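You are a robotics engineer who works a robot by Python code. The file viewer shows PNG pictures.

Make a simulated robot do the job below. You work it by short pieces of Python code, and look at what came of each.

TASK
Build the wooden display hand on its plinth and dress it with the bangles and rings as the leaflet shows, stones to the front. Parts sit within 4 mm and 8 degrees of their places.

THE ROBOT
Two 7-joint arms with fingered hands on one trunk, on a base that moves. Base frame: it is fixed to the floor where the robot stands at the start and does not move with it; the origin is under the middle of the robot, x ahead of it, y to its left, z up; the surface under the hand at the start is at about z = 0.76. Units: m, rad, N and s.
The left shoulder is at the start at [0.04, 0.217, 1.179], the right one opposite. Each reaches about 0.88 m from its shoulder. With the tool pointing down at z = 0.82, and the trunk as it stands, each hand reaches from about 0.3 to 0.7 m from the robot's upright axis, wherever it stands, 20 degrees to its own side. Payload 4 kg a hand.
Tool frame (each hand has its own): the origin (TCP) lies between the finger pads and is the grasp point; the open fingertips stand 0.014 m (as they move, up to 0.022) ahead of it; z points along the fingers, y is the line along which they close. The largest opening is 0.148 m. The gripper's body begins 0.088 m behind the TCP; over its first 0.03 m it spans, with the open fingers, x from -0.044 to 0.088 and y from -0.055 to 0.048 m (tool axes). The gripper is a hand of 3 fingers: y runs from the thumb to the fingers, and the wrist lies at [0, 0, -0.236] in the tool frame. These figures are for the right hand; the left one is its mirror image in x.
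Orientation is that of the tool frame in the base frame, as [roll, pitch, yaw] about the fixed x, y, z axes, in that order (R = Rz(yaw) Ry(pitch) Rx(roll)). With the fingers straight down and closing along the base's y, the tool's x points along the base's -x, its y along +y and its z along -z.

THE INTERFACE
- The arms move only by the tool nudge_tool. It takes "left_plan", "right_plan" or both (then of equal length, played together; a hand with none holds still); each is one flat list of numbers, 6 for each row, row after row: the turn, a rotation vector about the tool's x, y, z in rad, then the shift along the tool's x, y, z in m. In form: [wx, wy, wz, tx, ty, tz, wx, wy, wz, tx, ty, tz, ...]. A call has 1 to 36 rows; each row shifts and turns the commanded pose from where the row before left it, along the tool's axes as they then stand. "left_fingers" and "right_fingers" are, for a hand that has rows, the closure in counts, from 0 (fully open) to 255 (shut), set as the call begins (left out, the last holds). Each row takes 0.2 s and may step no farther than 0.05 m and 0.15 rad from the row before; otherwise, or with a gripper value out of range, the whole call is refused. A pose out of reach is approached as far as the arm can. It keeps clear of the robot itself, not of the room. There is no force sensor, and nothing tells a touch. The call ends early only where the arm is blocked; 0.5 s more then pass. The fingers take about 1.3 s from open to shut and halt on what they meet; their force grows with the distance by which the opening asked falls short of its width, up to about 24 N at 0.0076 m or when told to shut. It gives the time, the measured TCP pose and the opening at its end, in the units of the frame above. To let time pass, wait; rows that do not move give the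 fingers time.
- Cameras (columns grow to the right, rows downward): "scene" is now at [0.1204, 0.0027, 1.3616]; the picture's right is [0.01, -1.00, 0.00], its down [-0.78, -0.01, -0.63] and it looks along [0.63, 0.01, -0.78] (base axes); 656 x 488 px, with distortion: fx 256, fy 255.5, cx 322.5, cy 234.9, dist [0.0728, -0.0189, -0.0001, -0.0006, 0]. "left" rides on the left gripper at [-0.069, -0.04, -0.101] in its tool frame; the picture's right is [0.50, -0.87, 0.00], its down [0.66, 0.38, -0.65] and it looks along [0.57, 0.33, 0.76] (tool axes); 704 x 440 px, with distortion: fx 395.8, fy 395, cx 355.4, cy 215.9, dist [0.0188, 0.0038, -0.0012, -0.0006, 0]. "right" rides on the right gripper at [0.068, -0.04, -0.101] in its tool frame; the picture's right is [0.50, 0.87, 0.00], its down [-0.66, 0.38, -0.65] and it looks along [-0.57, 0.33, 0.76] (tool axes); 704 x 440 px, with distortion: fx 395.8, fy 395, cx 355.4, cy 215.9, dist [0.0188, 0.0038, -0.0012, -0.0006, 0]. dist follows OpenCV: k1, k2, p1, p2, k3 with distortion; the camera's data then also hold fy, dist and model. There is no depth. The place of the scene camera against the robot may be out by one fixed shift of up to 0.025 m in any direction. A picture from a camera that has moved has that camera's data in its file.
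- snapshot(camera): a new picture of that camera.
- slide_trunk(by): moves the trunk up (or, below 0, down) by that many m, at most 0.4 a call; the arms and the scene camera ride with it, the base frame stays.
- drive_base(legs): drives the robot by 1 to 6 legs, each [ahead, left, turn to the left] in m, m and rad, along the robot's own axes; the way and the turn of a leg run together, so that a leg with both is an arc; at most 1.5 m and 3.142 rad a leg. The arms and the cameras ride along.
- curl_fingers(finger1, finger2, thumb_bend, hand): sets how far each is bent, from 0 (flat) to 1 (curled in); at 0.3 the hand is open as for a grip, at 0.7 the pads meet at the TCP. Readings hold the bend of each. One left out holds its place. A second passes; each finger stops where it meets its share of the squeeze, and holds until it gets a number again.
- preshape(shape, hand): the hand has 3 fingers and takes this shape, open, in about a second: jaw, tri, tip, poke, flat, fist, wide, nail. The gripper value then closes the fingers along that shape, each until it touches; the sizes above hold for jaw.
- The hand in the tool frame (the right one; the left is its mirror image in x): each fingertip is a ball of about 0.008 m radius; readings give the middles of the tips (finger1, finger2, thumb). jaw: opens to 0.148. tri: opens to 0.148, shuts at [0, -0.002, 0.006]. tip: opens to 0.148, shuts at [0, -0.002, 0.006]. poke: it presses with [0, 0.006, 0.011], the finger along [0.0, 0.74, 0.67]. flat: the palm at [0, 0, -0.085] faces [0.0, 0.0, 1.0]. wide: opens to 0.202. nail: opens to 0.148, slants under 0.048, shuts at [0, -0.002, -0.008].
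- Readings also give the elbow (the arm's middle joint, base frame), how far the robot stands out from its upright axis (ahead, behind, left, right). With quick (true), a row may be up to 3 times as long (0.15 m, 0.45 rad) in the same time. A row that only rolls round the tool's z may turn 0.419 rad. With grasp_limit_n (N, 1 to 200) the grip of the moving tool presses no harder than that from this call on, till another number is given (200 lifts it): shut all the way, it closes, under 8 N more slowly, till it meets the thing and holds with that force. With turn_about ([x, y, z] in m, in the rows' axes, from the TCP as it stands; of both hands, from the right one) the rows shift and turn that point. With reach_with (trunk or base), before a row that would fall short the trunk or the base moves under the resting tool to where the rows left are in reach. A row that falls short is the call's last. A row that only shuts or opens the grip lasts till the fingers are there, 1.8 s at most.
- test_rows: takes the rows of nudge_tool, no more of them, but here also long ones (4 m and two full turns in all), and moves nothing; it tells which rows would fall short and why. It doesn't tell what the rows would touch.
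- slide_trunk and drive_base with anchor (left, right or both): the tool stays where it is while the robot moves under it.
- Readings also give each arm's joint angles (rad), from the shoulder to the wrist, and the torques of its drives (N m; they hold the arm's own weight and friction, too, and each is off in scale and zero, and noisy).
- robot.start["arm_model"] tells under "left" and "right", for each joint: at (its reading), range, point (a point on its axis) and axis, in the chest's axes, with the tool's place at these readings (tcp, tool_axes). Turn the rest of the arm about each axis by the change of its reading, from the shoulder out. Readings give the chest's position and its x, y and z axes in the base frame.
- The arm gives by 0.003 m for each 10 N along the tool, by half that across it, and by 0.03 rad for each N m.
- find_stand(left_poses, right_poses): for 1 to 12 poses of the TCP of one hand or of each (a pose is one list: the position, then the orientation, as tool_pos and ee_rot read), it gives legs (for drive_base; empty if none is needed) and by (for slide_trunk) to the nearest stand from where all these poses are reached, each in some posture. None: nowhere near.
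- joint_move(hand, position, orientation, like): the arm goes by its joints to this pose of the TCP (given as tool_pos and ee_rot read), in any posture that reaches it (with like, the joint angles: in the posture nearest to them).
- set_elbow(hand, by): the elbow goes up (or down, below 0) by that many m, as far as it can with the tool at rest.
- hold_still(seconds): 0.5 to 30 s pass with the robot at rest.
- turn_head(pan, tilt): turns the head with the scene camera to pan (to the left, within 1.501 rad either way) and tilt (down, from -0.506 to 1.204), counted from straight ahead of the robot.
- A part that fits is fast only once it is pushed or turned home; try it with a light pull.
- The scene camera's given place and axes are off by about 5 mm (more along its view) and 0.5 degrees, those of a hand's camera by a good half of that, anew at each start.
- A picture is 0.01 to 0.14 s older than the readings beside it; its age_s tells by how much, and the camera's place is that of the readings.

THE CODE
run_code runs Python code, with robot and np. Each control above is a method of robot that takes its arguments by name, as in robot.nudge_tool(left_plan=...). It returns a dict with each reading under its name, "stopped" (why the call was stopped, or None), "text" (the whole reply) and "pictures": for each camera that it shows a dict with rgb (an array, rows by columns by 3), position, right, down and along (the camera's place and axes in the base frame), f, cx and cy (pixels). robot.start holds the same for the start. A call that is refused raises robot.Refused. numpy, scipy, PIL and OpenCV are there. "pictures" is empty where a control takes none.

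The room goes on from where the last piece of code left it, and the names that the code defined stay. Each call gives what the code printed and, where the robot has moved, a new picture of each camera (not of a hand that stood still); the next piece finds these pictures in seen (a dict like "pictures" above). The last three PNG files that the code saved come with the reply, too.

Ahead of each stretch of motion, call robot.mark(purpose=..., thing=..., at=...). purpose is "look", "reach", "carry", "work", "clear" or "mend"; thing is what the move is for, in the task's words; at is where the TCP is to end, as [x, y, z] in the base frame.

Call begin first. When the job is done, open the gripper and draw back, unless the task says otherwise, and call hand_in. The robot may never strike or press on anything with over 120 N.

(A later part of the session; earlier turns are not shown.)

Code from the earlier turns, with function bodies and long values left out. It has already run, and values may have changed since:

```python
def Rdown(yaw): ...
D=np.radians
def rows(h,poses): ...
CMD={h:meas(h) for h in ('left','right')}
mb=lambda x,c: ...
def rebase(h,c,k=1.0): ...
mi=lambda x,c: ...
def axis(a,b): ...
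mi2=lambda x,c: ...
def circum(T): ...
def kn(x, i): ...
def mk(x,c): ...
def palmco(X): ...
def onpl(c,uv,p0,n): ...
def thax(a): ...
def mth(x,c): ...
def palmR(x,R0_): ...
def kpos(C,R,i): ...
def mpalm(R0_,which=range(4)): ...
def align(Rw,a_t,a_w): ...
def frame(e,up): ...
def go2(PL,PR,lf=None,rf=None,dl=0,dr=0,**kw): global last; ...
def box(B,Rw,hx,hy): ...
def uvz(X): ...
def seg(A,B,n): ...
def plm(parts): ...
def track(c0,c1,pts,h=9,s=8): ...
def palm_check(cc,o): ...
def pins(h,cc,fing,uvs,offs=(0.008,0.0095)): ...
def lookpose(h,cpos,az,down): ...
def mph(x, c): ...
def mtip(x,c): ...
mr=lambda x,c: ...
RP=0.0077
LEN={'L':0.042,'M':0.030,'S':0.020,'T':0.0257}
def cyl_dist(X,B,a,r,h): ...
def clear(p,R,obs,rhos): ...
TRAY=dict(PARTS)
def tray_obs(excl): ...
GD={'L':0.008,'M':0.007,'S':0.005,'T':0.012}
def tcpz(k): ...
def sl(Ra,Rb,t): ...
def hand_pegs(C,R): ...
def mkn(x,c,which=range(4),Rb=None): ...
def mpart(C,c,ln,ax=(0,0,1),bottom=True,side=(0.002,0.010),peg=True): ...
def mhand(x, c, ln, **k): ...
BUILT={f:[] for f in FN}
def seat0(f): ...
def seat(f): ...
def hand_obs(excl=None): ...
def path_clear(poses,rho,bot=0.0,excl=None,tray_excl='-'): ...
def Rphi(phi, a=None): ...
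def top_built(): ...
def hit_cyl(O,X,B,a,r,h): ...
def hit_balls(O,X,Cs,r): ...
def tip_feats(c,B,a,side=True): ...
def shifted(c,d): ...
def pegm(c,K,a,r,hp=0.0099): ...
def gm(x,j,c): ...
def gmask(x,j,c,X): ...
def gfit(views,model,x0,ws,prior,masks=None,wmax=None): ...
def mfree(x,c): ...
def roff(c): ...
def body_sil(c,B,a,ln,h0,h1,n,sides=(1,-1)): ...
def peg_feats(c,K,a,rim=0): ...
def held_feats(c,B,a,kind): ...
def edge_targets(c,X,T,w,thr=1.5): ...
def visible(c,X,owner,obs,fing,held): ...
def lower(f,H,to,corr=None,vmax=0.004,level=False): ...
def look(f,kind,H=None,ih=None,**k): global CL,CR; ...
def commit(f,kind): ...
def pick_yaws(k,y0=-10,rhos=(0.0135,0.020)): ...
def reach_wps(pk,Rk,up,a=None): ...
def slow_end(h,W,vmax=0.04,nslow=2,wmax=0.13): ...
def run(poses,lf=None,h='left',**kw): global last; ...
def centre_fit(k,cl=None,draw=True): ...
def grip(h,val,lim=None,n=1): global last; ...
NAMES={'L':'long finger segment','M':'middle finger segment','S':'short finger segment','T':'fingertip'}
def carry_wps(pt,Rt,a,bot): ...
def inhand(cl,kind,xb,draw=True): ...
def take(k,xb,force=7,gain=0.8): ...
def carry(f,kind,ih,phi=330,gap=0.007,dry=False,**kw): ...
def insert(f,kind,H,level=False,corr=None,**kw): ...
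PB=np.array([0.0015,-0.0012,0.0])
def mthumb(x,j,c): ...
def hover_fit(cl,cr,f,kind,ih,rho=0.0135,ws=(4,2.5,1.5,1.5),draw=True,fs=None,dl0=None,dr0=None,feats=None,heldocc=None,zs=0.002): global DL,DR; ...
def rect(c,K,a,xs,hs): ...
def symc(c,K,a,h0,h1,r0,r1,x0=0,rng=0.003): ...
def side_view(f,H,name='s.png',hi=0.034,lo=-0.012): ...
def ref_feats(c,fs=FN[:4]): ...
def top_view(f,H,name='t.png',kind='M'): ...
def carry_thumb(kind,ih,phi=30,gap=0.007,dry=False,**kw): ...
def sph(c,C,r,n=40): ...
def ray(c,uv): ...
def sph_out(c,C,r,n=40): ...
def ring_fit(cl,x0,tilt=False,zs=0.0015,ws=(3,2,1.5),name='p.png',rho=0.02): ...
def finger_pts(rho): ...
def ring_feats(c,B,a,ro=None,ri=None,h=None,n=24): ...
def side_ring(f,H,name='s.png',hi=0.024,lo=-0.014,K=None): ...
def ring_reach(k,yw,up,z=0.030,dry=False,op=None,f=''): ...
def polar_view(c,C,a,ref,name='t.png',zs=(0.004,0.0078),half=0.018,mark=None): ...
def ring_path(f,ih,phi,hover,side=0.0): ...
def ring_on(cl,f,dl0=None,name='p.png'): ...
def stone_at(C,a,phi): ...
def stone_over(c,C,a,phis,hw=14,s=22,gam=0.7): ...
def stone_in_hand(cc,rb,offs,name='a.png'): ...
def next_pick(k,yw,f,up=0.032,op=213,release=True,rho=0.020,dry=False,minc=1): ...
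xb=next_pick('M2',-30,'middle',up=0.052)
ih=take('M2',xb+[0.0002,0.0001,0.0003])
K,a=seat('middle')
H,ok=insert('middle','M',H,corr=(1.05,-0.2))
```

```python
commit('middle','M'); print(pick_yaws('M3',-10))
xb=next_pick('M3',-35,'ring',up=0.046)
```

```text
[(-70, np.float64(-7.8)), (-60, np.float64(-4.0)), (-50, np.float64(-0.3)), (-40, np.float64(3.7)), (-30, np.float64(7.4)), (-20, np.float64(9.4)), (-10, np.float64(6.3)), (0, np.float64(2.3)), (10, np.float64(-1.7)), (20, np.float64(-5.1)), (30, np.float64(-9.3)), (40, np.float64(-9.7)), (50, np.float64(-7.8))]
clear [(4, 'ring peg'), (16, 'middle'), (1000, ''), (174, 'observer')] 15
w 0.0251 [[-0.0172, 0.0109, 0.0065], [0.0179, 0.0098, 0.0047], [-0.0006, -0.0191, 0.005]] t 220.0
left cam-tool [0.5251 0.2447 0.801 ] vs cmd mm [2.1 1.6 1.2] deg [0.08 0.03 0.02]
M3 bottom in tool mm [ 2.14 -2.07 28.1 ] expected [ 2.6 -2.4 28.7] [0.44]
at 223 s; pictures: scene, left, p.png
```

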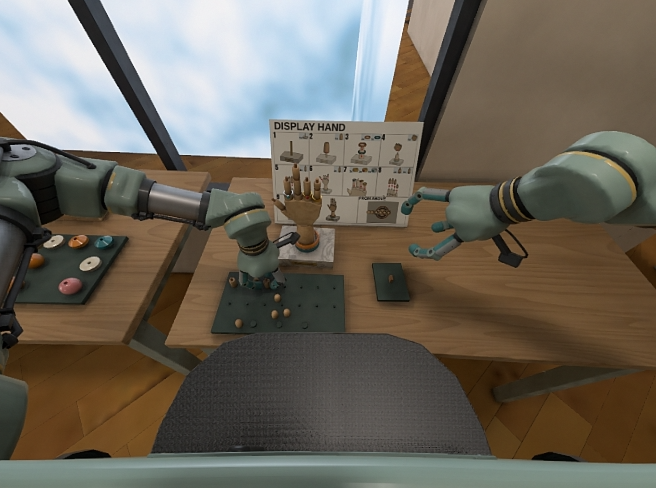

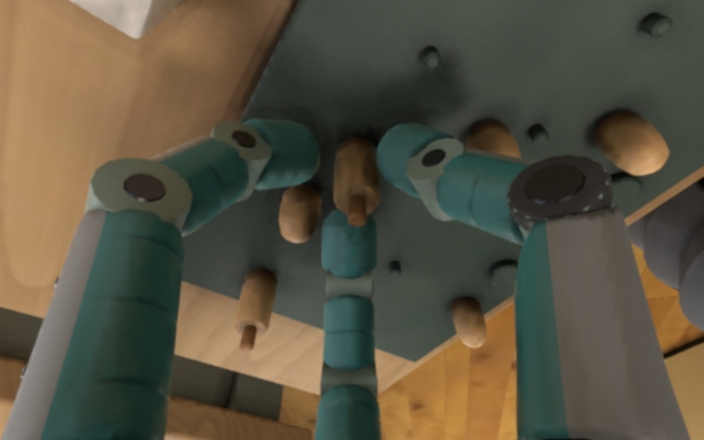

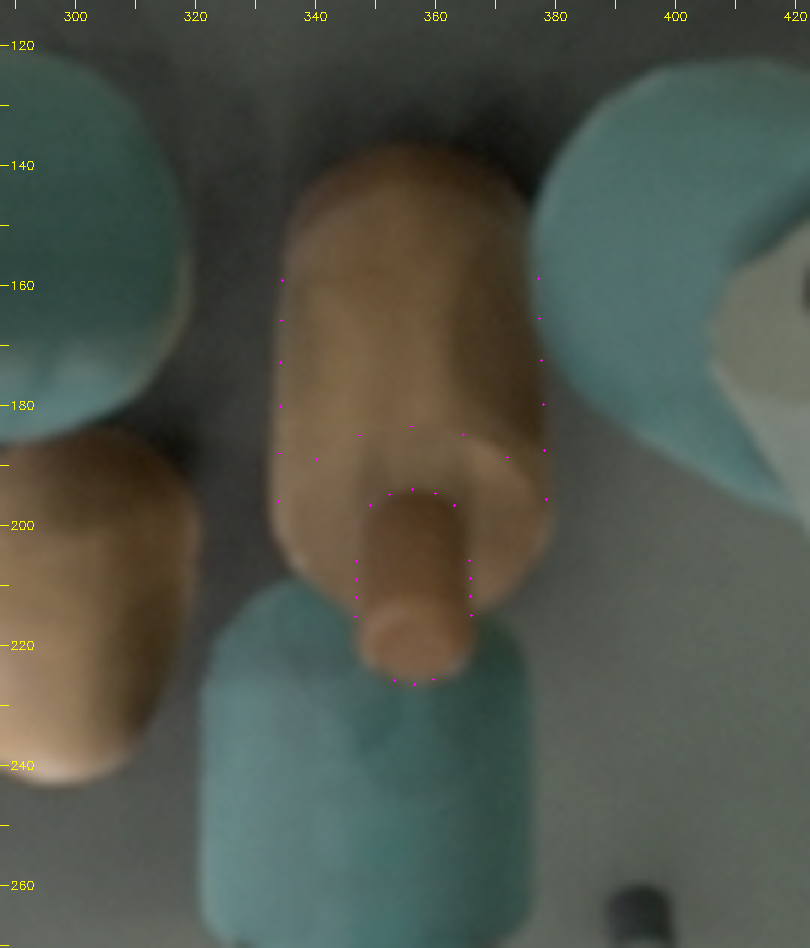

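```python
PB=np.array([-0.0004,-0.0009,0])
ih=take('M3',xb)
K,a=seat('ring'); print([ (ph,round(float(clear(K-Rphi(ph,a)@ih[0],Rphi(ph,a),hand_obs('ring'),(0.0135,0.02))[0])*1e3,1)) for ph in (320,326,330,334,340)])
if np.abs(ih[1][:2]).max()<0.08:
    H=carry('ring','M',ih,phi=331)
    if H: side_view('ring',H); top_view('ring',H,kind='M')
```

```text
w 0.0155 [[-0.0108, 0.0064, 0.005], [0.0119, 0.0072, 0.0046], [-0.0002, -0.0142, 0.0048]] t 225.4
in hand bottom [ 1.58  0.42 27.73] tilt [ 0.2 -2.2] [0.35]
[(320, -1.1), (326, 0.6), (330, 1.7), (334, 2.8), (340, 1.2)]
clear [(2, 'middle'), (25, 'middle'), (6, 'middle'), (160, 'observer')] 15
left cam-tool [0.6374 0.1259 1.0628] vs cmd mm [ 0.9  0.2 -0.3] deg [0.06 0.18 0.12]
ring bottom-seat u,v,axial mm [ 0.66 -0.41 17.46] tilt [ 2.7 -0.7] | dl [-0.6  0.5  0.2] dr [-0.6  2.   1.7] in hand [ 0.9 -0.1 25.7] res [(61, 0.45), (33, 0.19), (54, 0.31), (32, 0.26)] offs [-0.2  0.1  0.6 -0.5 -0.   0.3 -0.3 -0.3  0.   0. ]
side mm: peg 0.2 seat -1.6 held 0.63 -> offset 0.43 / 2.23 fit said 0.77 dir [ 0.88 -0.48]
top view: right dir [0.45 0.89] fit lateral -0.07 fit away -0.77 (16.7 px per mm)
at 229 s; pictures: scene, left, h.png, s.png, t.png
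```

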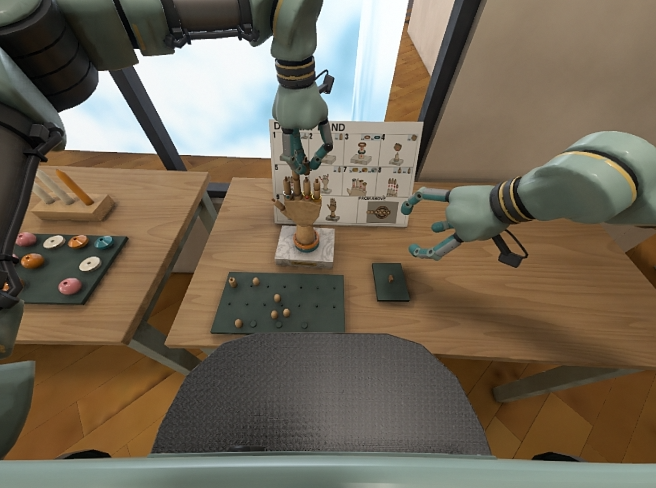

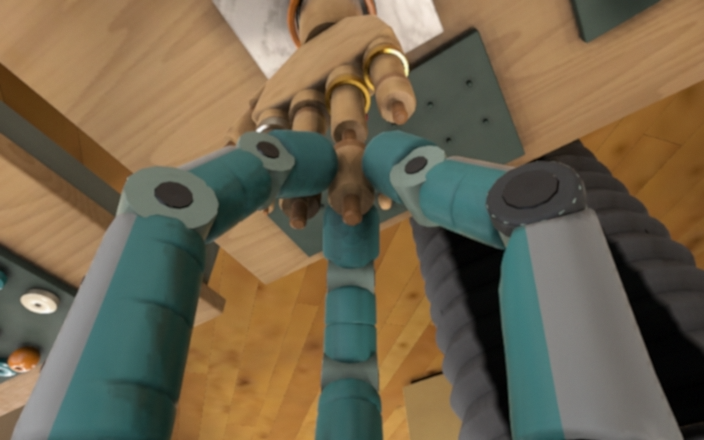

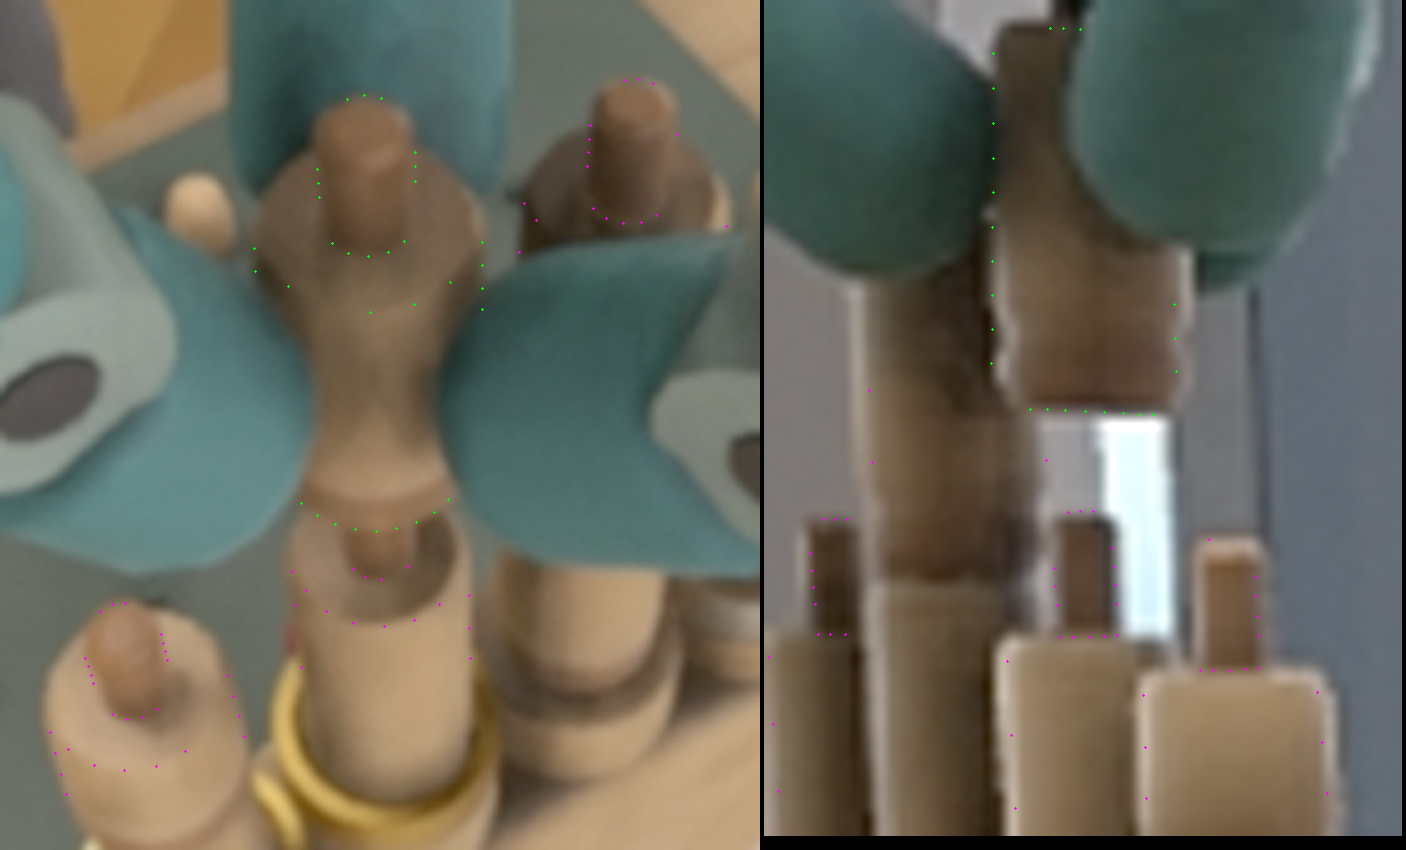

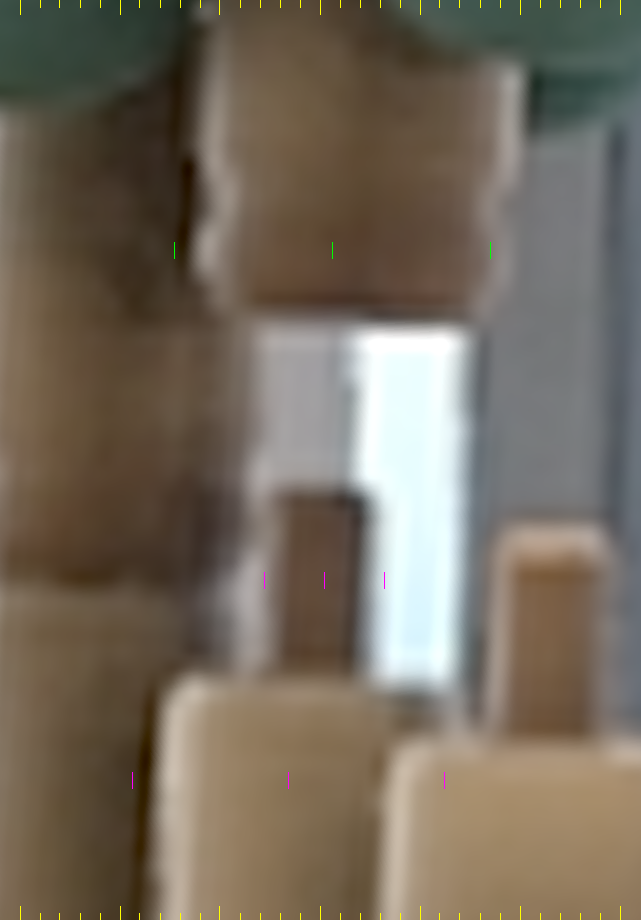

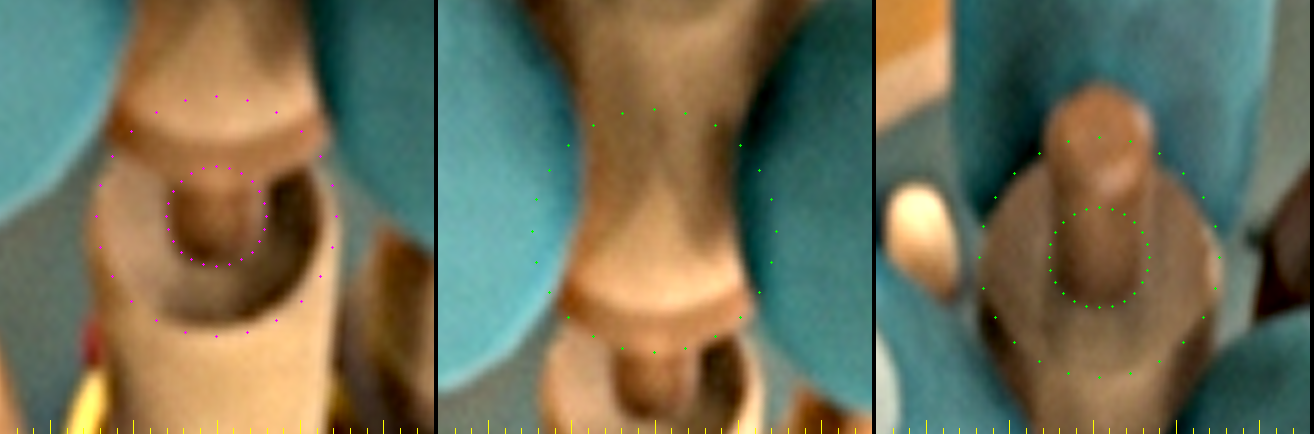

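```python
H,ok=insert('ring','M',H,corr=(1.15,-0.45),level=True); print(ok); side_view('ring',H,hi=0.024)
```

```text
left cam-tool [0.6369 0.1256 1.0514] vs cmd mm [ 2.6 -1.2  0. ] deg [ 0.08 -0.03  0.07]
ring bottom-seat u,v,axial mm [-0.65 -0.34  5.23] tilt [-1.7  0.3] | dl [-3.4  1.8 -0.9] dr [-0.3  1.9  1.6] in hand [ 0.4 -0.2 25.5] res [(60, 0.39), (33, 0.36), (59, 0.3), (32, 0.33)] offs [-0.1  0.   0.6 -0.5 -0.2  0.2 -0.  -0.1  0.   0. ]
left cam-tool [0.6351 0.1273 1.0465] vs cmd mm [0.5 0.4 1.1] deg [ 0.29 -0.03  0.07]
ring bottom-seat u,v,axial mm [ 0.15 -0.84 -0.15] tilt [-1.2  1.3] | dl [-1.7  0.8 -1.7] dr [0.2 2.4 1.5] in hand [ 0.3 -0.9 25.2] res [(54, 0.38), (30, 0.35), (54, 0.29), (33, 0.29)] offs [ 0.2 -0.1  0.5 -0.7 -1.   0.8 -0.3 -0.1  0.   0. ]
True
side mm: peg 2.95 seat -1.35 held -1.13 -> offset -4.08 / 0.22 fit said 0.53 dir [ 0.88 -0.48]
at 232 s; pictures: scene, left, h.png, s.png
```

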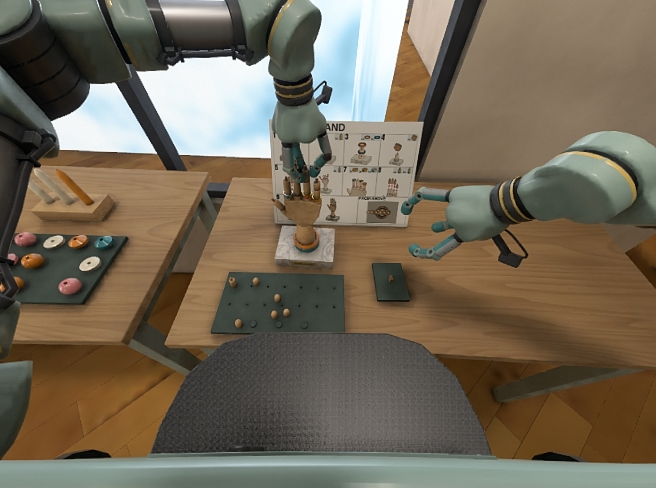

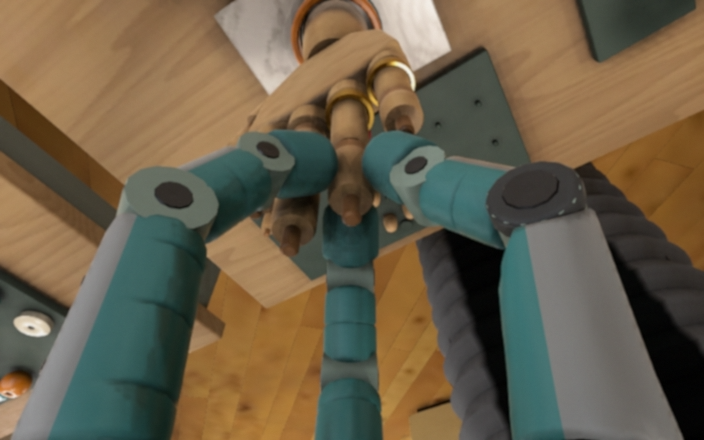

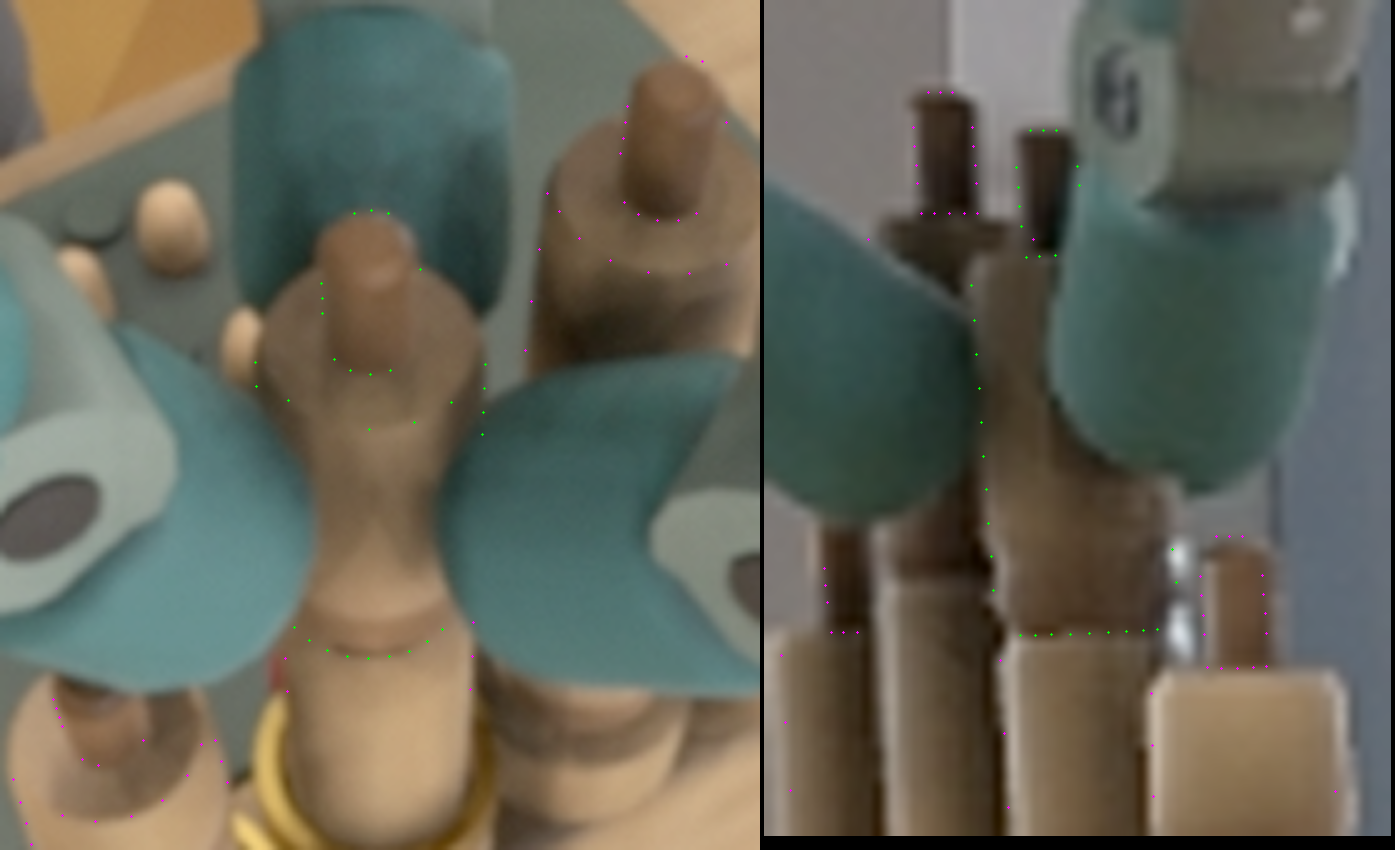

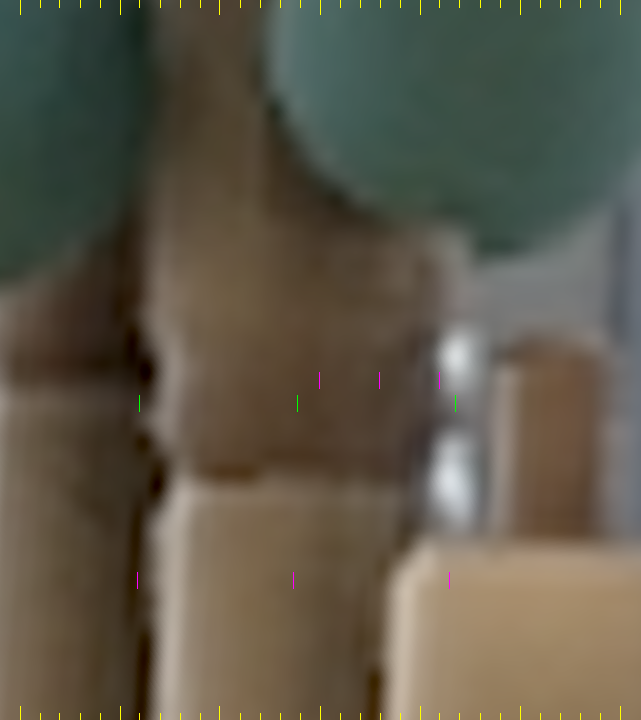

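```python
commit('ring','M'); print(pick_yaws('M4',20))
for up in (0.050,0.056): next_pick('M4',50,'index',up=up,dry=True)
xb=next_pick('M4',50,'index',up=0.052)
```

```text
[(-40, np.float64(22.5)), (-30, np.float64(17.8)), (-20, np.float64(13.1)), (-10, np.float64(9.8)), (0, np.float64(8.6)), (10, np.float64(10.0)), (20, np.float64(13.4)), (30, np.float64(18.2)), (40, np.float64(22.8)), (50, np.float64(27.3)), (60, np.float64(31.3)), (70, np.float64(27.0)), (80, np.float64(22.5))]
clear [(4, 'middle'), (87, 'ring peg'), (1000, ''), (155, 'observer')] 17
every row is in reach
left fingertips at the last pose, as now bent (base frame): [[0.537, 0.341, 0.795], [0.521, 0.323, 0.796], [0.545, 0.319, 0.796]]
clear [(4, 'middle'), (87, 'ring peg'), (1000, ''), (155, 'observer')] 17
every row is in reach
left fingertips at the last pose, as now bent (base frame): [[0.537, 0.341, 0.796], [0.521, 0.323, 0.797], [0.545, 0.32, 0.796]]
clear [(4, 'middle'), (87, 'ring peg'), (1000, ''), (155, 'observer')] 17
w 0.0254 [[-0.0166, 0.0094, 0.0059], [0.0167, 0.0101, 0.0045], [-0.0003, -0.0201, 0.0046]] t 232.9
left cam-tool [0.5328 0.3292 0.7999] vs cmd mm [-0.3  0.6  0.1] deg [ 0.25  0.04 -0.3 ]
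M4 bottom in tool mm [-1.16 -0.95 25.92] expected [-0.7 -0.4 27.6] [0.78]
at 237 s; pictures: scene, left, p.png
```

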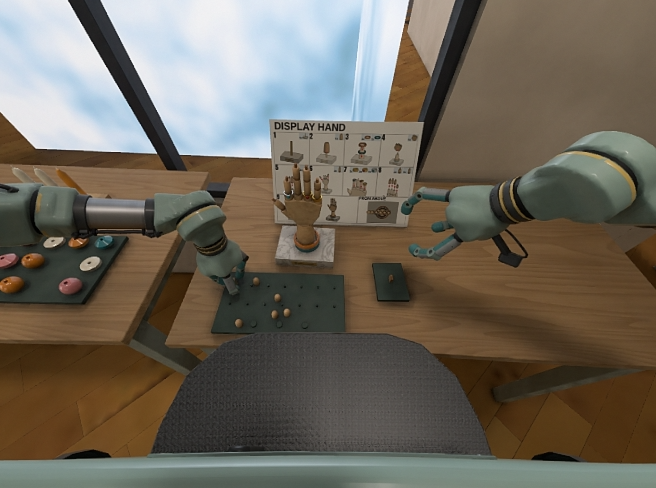

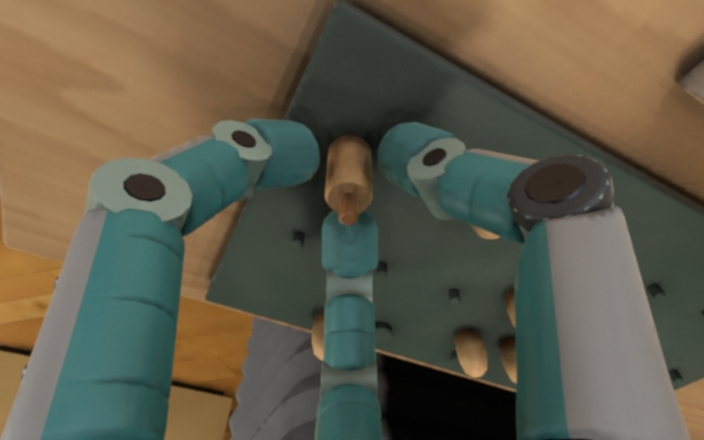

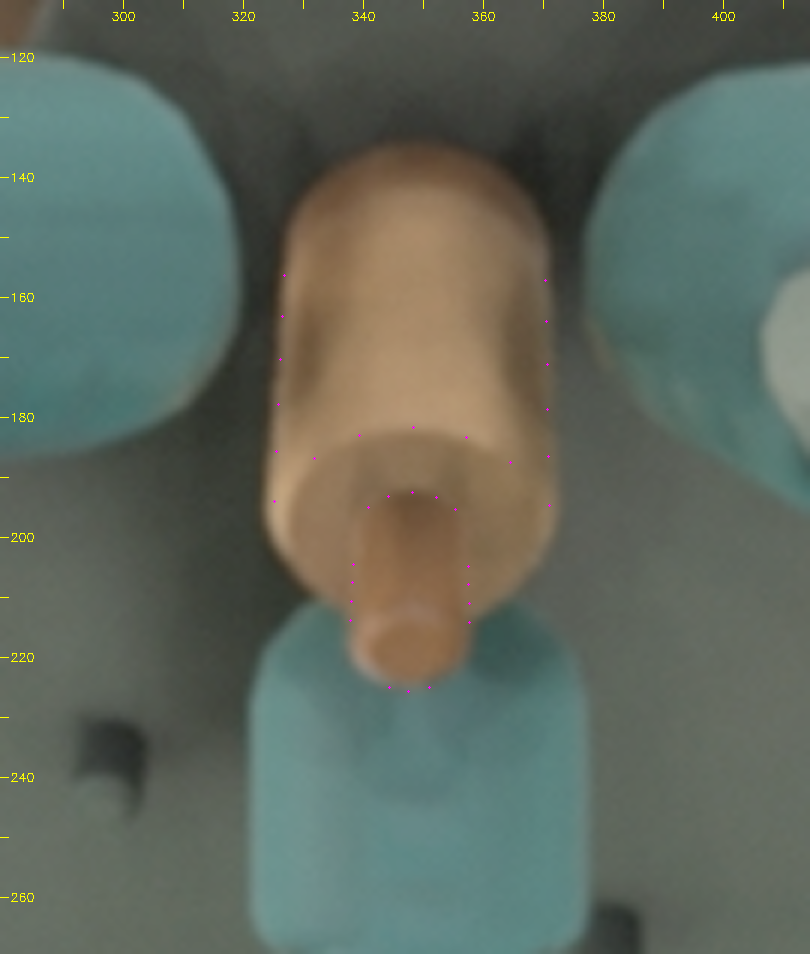

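```python
def soften(ih,g=0.5):
    B,a=ih; a2=np.array([a[0]*g,a[1]*g,-1.]); a2/=np.linalg.norm(a2); L=B[2]-0.012
    return (B+(a-a2)*L*np.array([1,1,0]),a2)
ih=soften(take('M4',np.array([-0.0004,-0.0005,0.027]))); print(ih)
K,a=seat('index'); print([ (ph,round(float(clear(K-Rphi(ph,a)@ih[0],Rphi(ph,a),hand_obs('index'),(0.0135,0.02))[0])*1e3,1)) for ph in (22,26,30,34,38)])
if np.abs(ih[1][:2]).max()<0.05:
    H=carry('index','M',ih,phi=30)
    if H: side_view('index',H); top_view('index',H,kind='M')
```

```text
w 0.0143 [[-0.0103, 0.0071, 0.0048], [0.0119, 0.0055, 0.0051], [0.0, -0.0139, 0.0052]] t 238.7
in hand bottom [ 0.61 -0.22 27.15] tilt [-1.4 -0.2] [0.41]
(array([ 0.0004, -0.0003,  0.0271]), array([-0.0125, -0.0019, -0.9999]))
[(22, 0.6), (26, 1.7), (30, 2.9), (34, 1.9), (38, 0.7)]
clear [(2, 'middle'), (102, 'middle peg'), (5, 'middle'), (196, 'observer')] 16
left cam-tool [0.6435 0.1691 1.0599] vs cmd mm [ 1.1  0.2 -1.4] deg [0.04 0.08 0.19]
index bottom-seat u,v,axial mm [ 1.26 -1.15 15.2 ] tilt [-0.7 -0.2] | dl [-0.  -0.7  2. ] dr [ 0.1  1.7 -1.2] in hand [ 0.7 -0.5 28. ] res [(36, 0.35), (35, 0.33), (68, 0.22), (21, 0.16)] offs [-0.1  0.   1.1 -0.9 -0.5  0.3 -0.1 -0.1  0.   0. ]
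side mm: peg -0.45 seat -0.65 held 4.61 -> offset 5.06 / 5.26 fit said 1.64 dir [ 0.9  -0.44]
top view: right dir [-0.46  0.89] fit lateral -1.6 fit away -0.59 (16.7 px per mm)
at 243 s; pictures: scene, left, h.png, s.png, t.png
```

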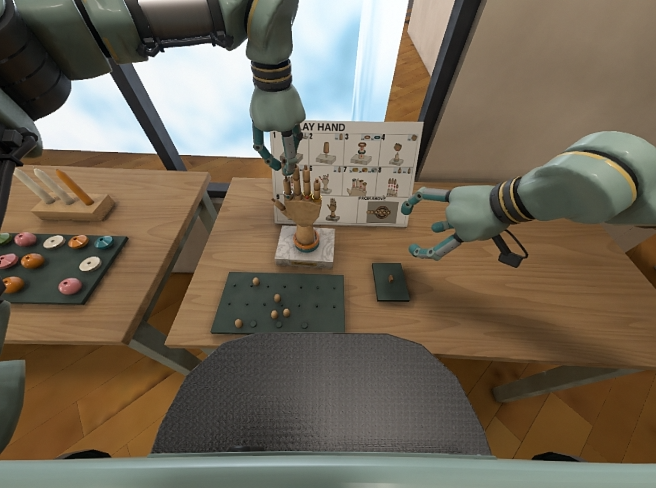

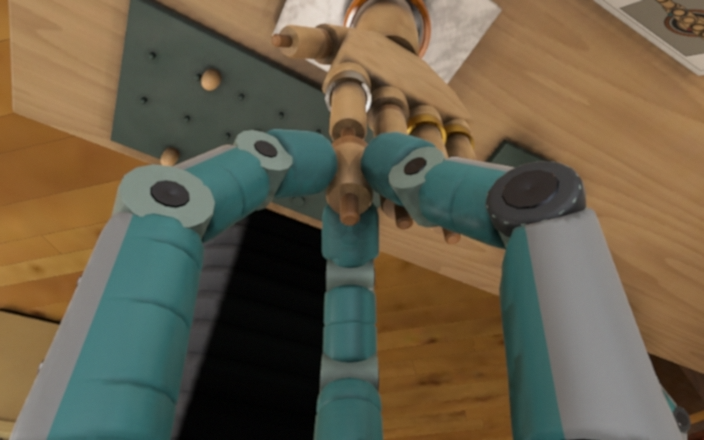

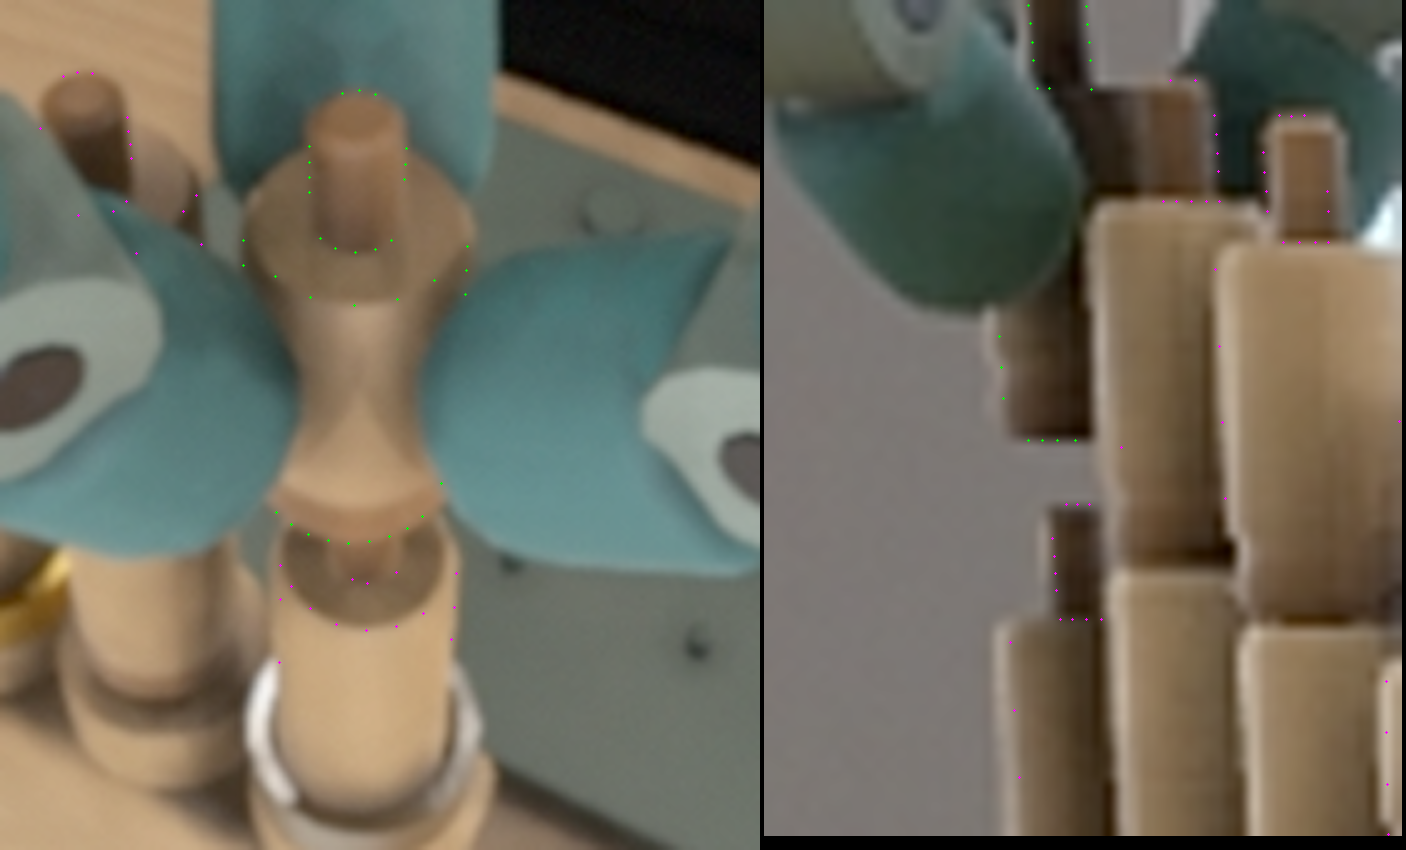

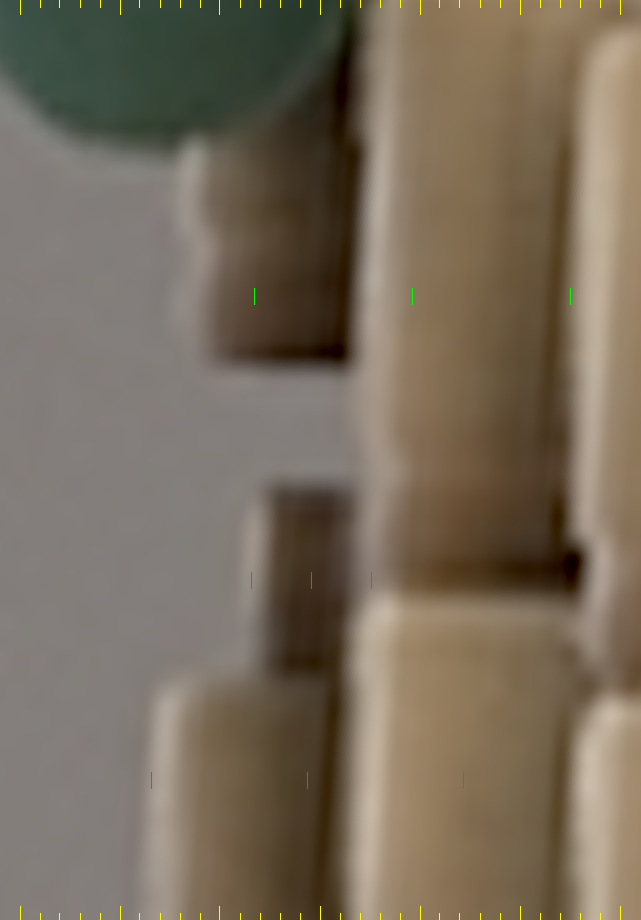

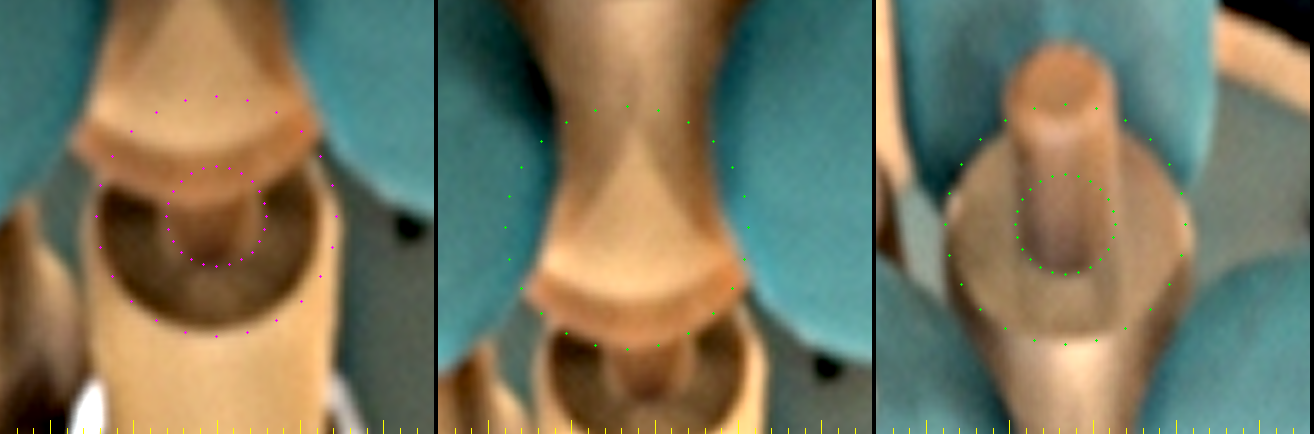

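```python
H['rel'][2]=0.0158
H,ok=insert('index','M',H,corr=(1.3,-0.45)); print(ok); side_view('index',H,hi=0.024)
```

```text
left cam-tool [0.6431 0.1695 1.0513] vs cmd mm [ 1.9 -0.1  0. ] deg [0.14 0.07 0.21]
index bottom-seat u,v,axial mm [0.22 0.02 6.87] tilt [-0.7 -0.5] | dl [-0.7  0.6  2.5] dr [-0.9  1.5 -1.2] in hand [ 0.8 -0.3 28.3] res [(51, 0.37), (35, 0.32), (64, 0.34), (22, 0.19)] offs [-0.6  0.4  0.3 -0.2  0.5 -0.3 -0.7  0.1  0.   0. ]
left cam-tool [0.6404 0.1695 1.0427] vs cmd mm [-0.7  0.  -0.9] deg [0.04 0.01 0.18]
index bottom-seat u,v,axial mm [-0.04  0.04 -0.2 ] tilt [-2.   0.7] | dl [1.4 0.4 4. ] dr [ 0.1  1.6 -1.2] in hand [ 0.6 -0.8 28.3] res [(46, 0.4), (35, 0.28), (57, 0.31), (21, 0.14)] offs [-0.3  0.   0.1 -0.1  0.3 -0.4 -0.8  0.1  0.   0. ]
True
side mm: peg -1.85 seat -0.45 held -0.19 -> offset 1.66 / 0.26 fit said -0.05 dir [ 0.9  -0.44]
at 246 s; pictures: scene, left, h.png, s.png
```

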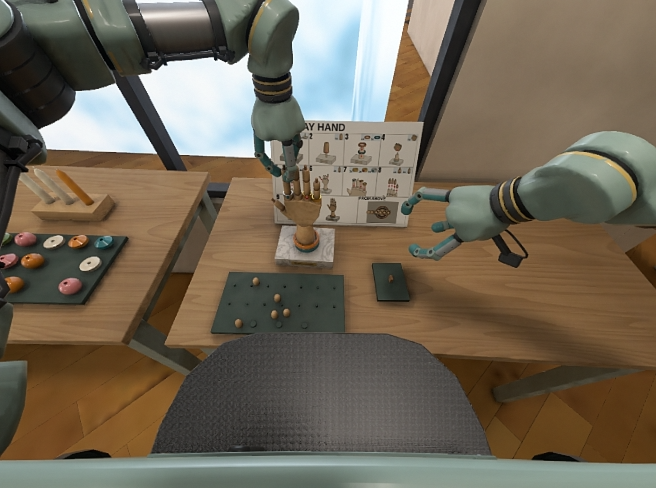

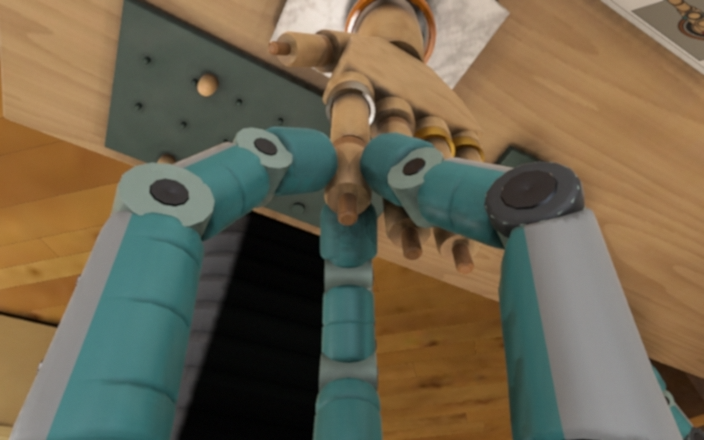

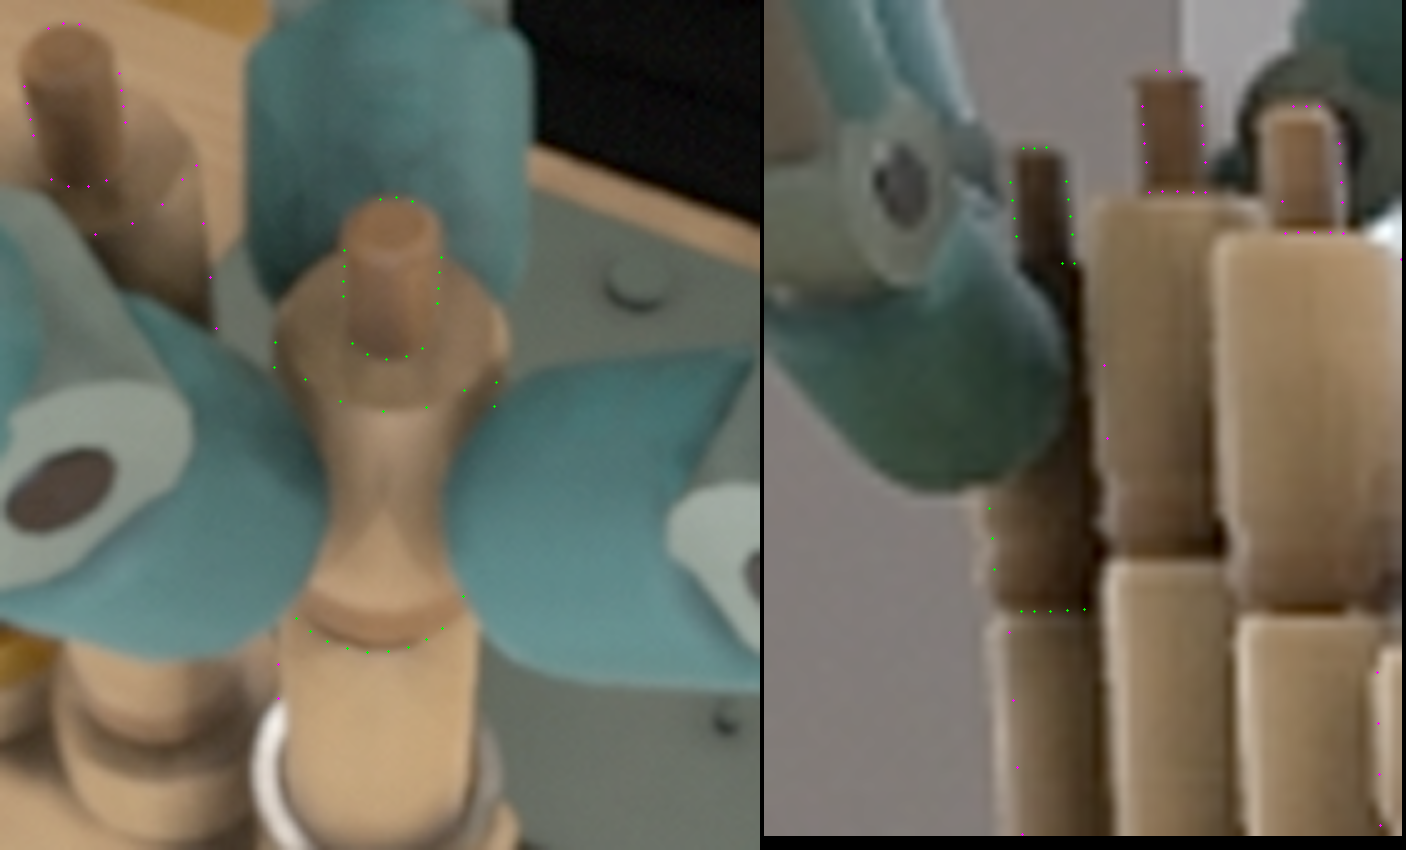

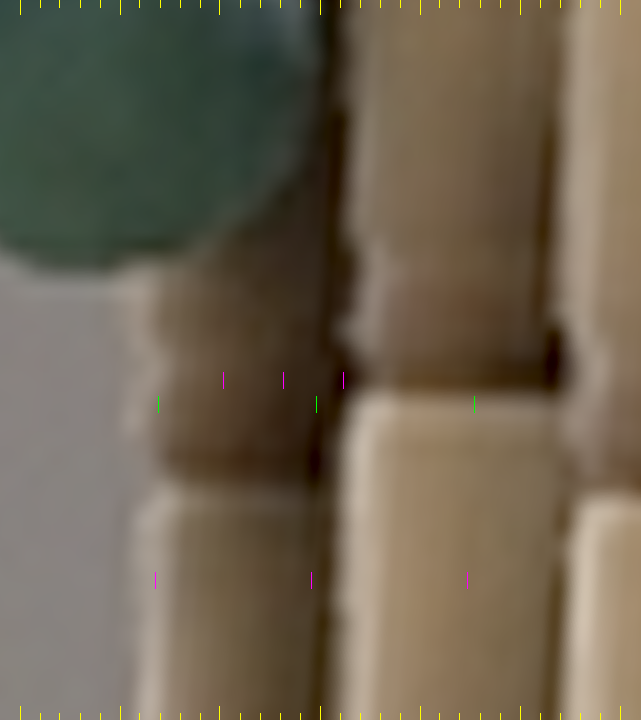

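```python
commit('index','M')
print(GD,LEN,RP)
for k in TRAY: print(k,[(y,float(c_)) for y,c_ in pick_yaws(k,20)])
import copy
sv=copy.deepcopy(BUILT)
for zb in (0.0187,0.021):
  BUILT=copy.deepcopy(sv)
  for f in ('middle','index','ring','little','thumb'):
    K,a=seat(f); B=np.array([0,0,zb])
    print(zb,f,[ (ph,round(float(clear(K-Rphi(ph,a)@B,Rphi(ph,a),hand_obs(f),(0.0138,0.02))[0])*1e3,1)) for ph in (290,300,310,320,330,340,350,0,10,20,30,40)])
    commit(f,'T')
BUILT=sv
```

```text
{'L': 0.008, 'M': 0.007, 'S': 0.005, 'T': 0.012} {'L': 0.042, 'M': 0.03, 'S': 0.02, 'T': 0.0257} 0.0077
T1 [(-40, 22.1), (-30, 24.3), (-20, 28.4), (-10, 33.3), (0, 39.0), (10, 45.1), (20, 40.0), (30, 35.4), (40, 32.4), (50, 29.7), (60, 25.3), (70, 22.5), (80, 22.1)]
T2 [(-40, 2.6), (-30, 7.5), (-20, 10.1), (-10, 4.9), (0, -0.1), (10, -5.0), (20, -8.4), (30, -6.2), (40, -1.3), (50, -3.6), (60, -5.4), (70, -2.8), (80, 2.6)]
T3 [(-40, -8.4), (-30, -6.2), (-20, -6.5), (-10, -11.3), (0, -13.7), (10, -13.2), (20, -9.0), (30, -4.4), (40, -0.2), (50, 3.4), (60, -0.1), (70, -5.0), (80, -8.4)]
T4 [(-40, -9.0), (-30, -4.4), (-20, -0.2), (-10, -3.6), (0, -5.4), (10, -2.8), (20, 1.8), (30, -2.2), (40, -6.5), (50, -11.3), (60, -13.7), (70, -13.2), (80, -9.0)]
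T5 [(-40, 47.0), (-30, 41.1), (-20, 35.9), (-10, 31.2), (0, 28.1), (10, 27.4), (20, 29.2), (30, 33.1), (40, 38.0), (50, 43.5), (60, 49.6), (70, 52.4), (80, 47.0)]
0.0187 middle [(290, -1.5), (300, 0.2), (310, -2.1), (320, -3.9), (330, -4.1), (340, -3.9), (350, -2.2), (0, 0.0), (10, -1.4), (20, -2.9), (30, -3.1), (40, -3.0)]
0.0187 index [(290, -3.2), (300, -6.4), (310, -9.8), (320, -13.5), (330, -16.6), (340, -13.8), (350, -10.0), (0, -6.6), (10, -3.4), (20, -0.3), (30, 2.6), (40, -0.2)]
0.0187 ring [(290, -10.0), (300, -6.6), (310, -3.4), (320, -0.3), (330, 2.6), (340, -0.2), (350, -3.2), (0, -6.4), (10, -9.8), (20, -13.5), (30, -15.6), (40, -13.8)]
0.0187 little [(290, -10.0), (300, -6.6), (310, -3.4), (320, -0.3), (330, 2.6), (340, -0.2), (350, -3.2), (0, -6.4), (10, -9.8), (20, -13.5), (30, -17.3), (40, -13.8)]
0.0187 thumb [(290, 9.2), (300, 5.7), (310, 2.8), (320, 0.7), (330, -0.3), (340, 0.6), (350, 2.8), (0, 5.6), (10, 9.1), (20, 12.9), (30, 16.3), (40, 13.0)]
0.021 middle [(290, 0.5), (300, 1.6), (310, -0.3), (320, -1.6), (330, -1.8), (340, -1.7), (350, -0.4), (0, 1.5), (10, 0.6), (20, -0.7), (30, -0.8), (40, -0.7)]
0.021 index [(290, -3.2), (300, -6.4), (310, -9.8), (320, -13.5), (330, -15.5), (340, -13.8), (350, -10.0), (0, -6.6), (10, -3.4), (20, -0.3), (30, 2.6), (40, -0.2)]
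0.021 ring [(290, -10.0), (300, -6.6), (310, -3.4), (320, -0.3), (330, 2.6), (340, -0.2), (350, -3.2), (0, -6.4), (10, -9.8), (20, -13.3), (30, -15.5), (40, -13.4)]
0.021 little [(290, -10.0), (300, -6.6), (310, -3.4), (320, -0.3), (330, 2.6), (340, -0.2), (350, -3.2), (0, -6.4), (10, -9.8), (20, -13.5), (30, -17.3), (40, -13.8)]
0.021 thumb [(290, 10.2), (300, 6.9), (310, 4.1), (320, 2.0), (330, 1.2), (340, 2.0), (350, 4.0), (0, 6.8), (10, 10.1), (20, 13.8), (30, 17.5), (40, 13.9)]
at 246 s; pictures: none, as the robot has not moved
```

```python
GD['T']=0.0092
xb=next_pick('T1',20,'middle',up=0.056)
```

```text
clear [(4, 'middle'), (28, 'thumb peg'), (1000, ''), (192, 'observer')] 15
w 0.0254 [[-0.0176, 0.0097, 0.0059], [0.0172, 0.0102, 0.0049], [0.0002, -0.0186, 0.0053]] t 246.9
left cam-tool [0.5331 0.2729 0.7935] vs cmd mm [0.3 0.5 0.2] deg [ 0.18 -0.06 -0.02]
T1 bottom in tool mm [-2.02 -2.31 17.26] expected [-0.2  0.3 21.2] [0.26]
at 250 s; pictures: scene, left, p.png
```

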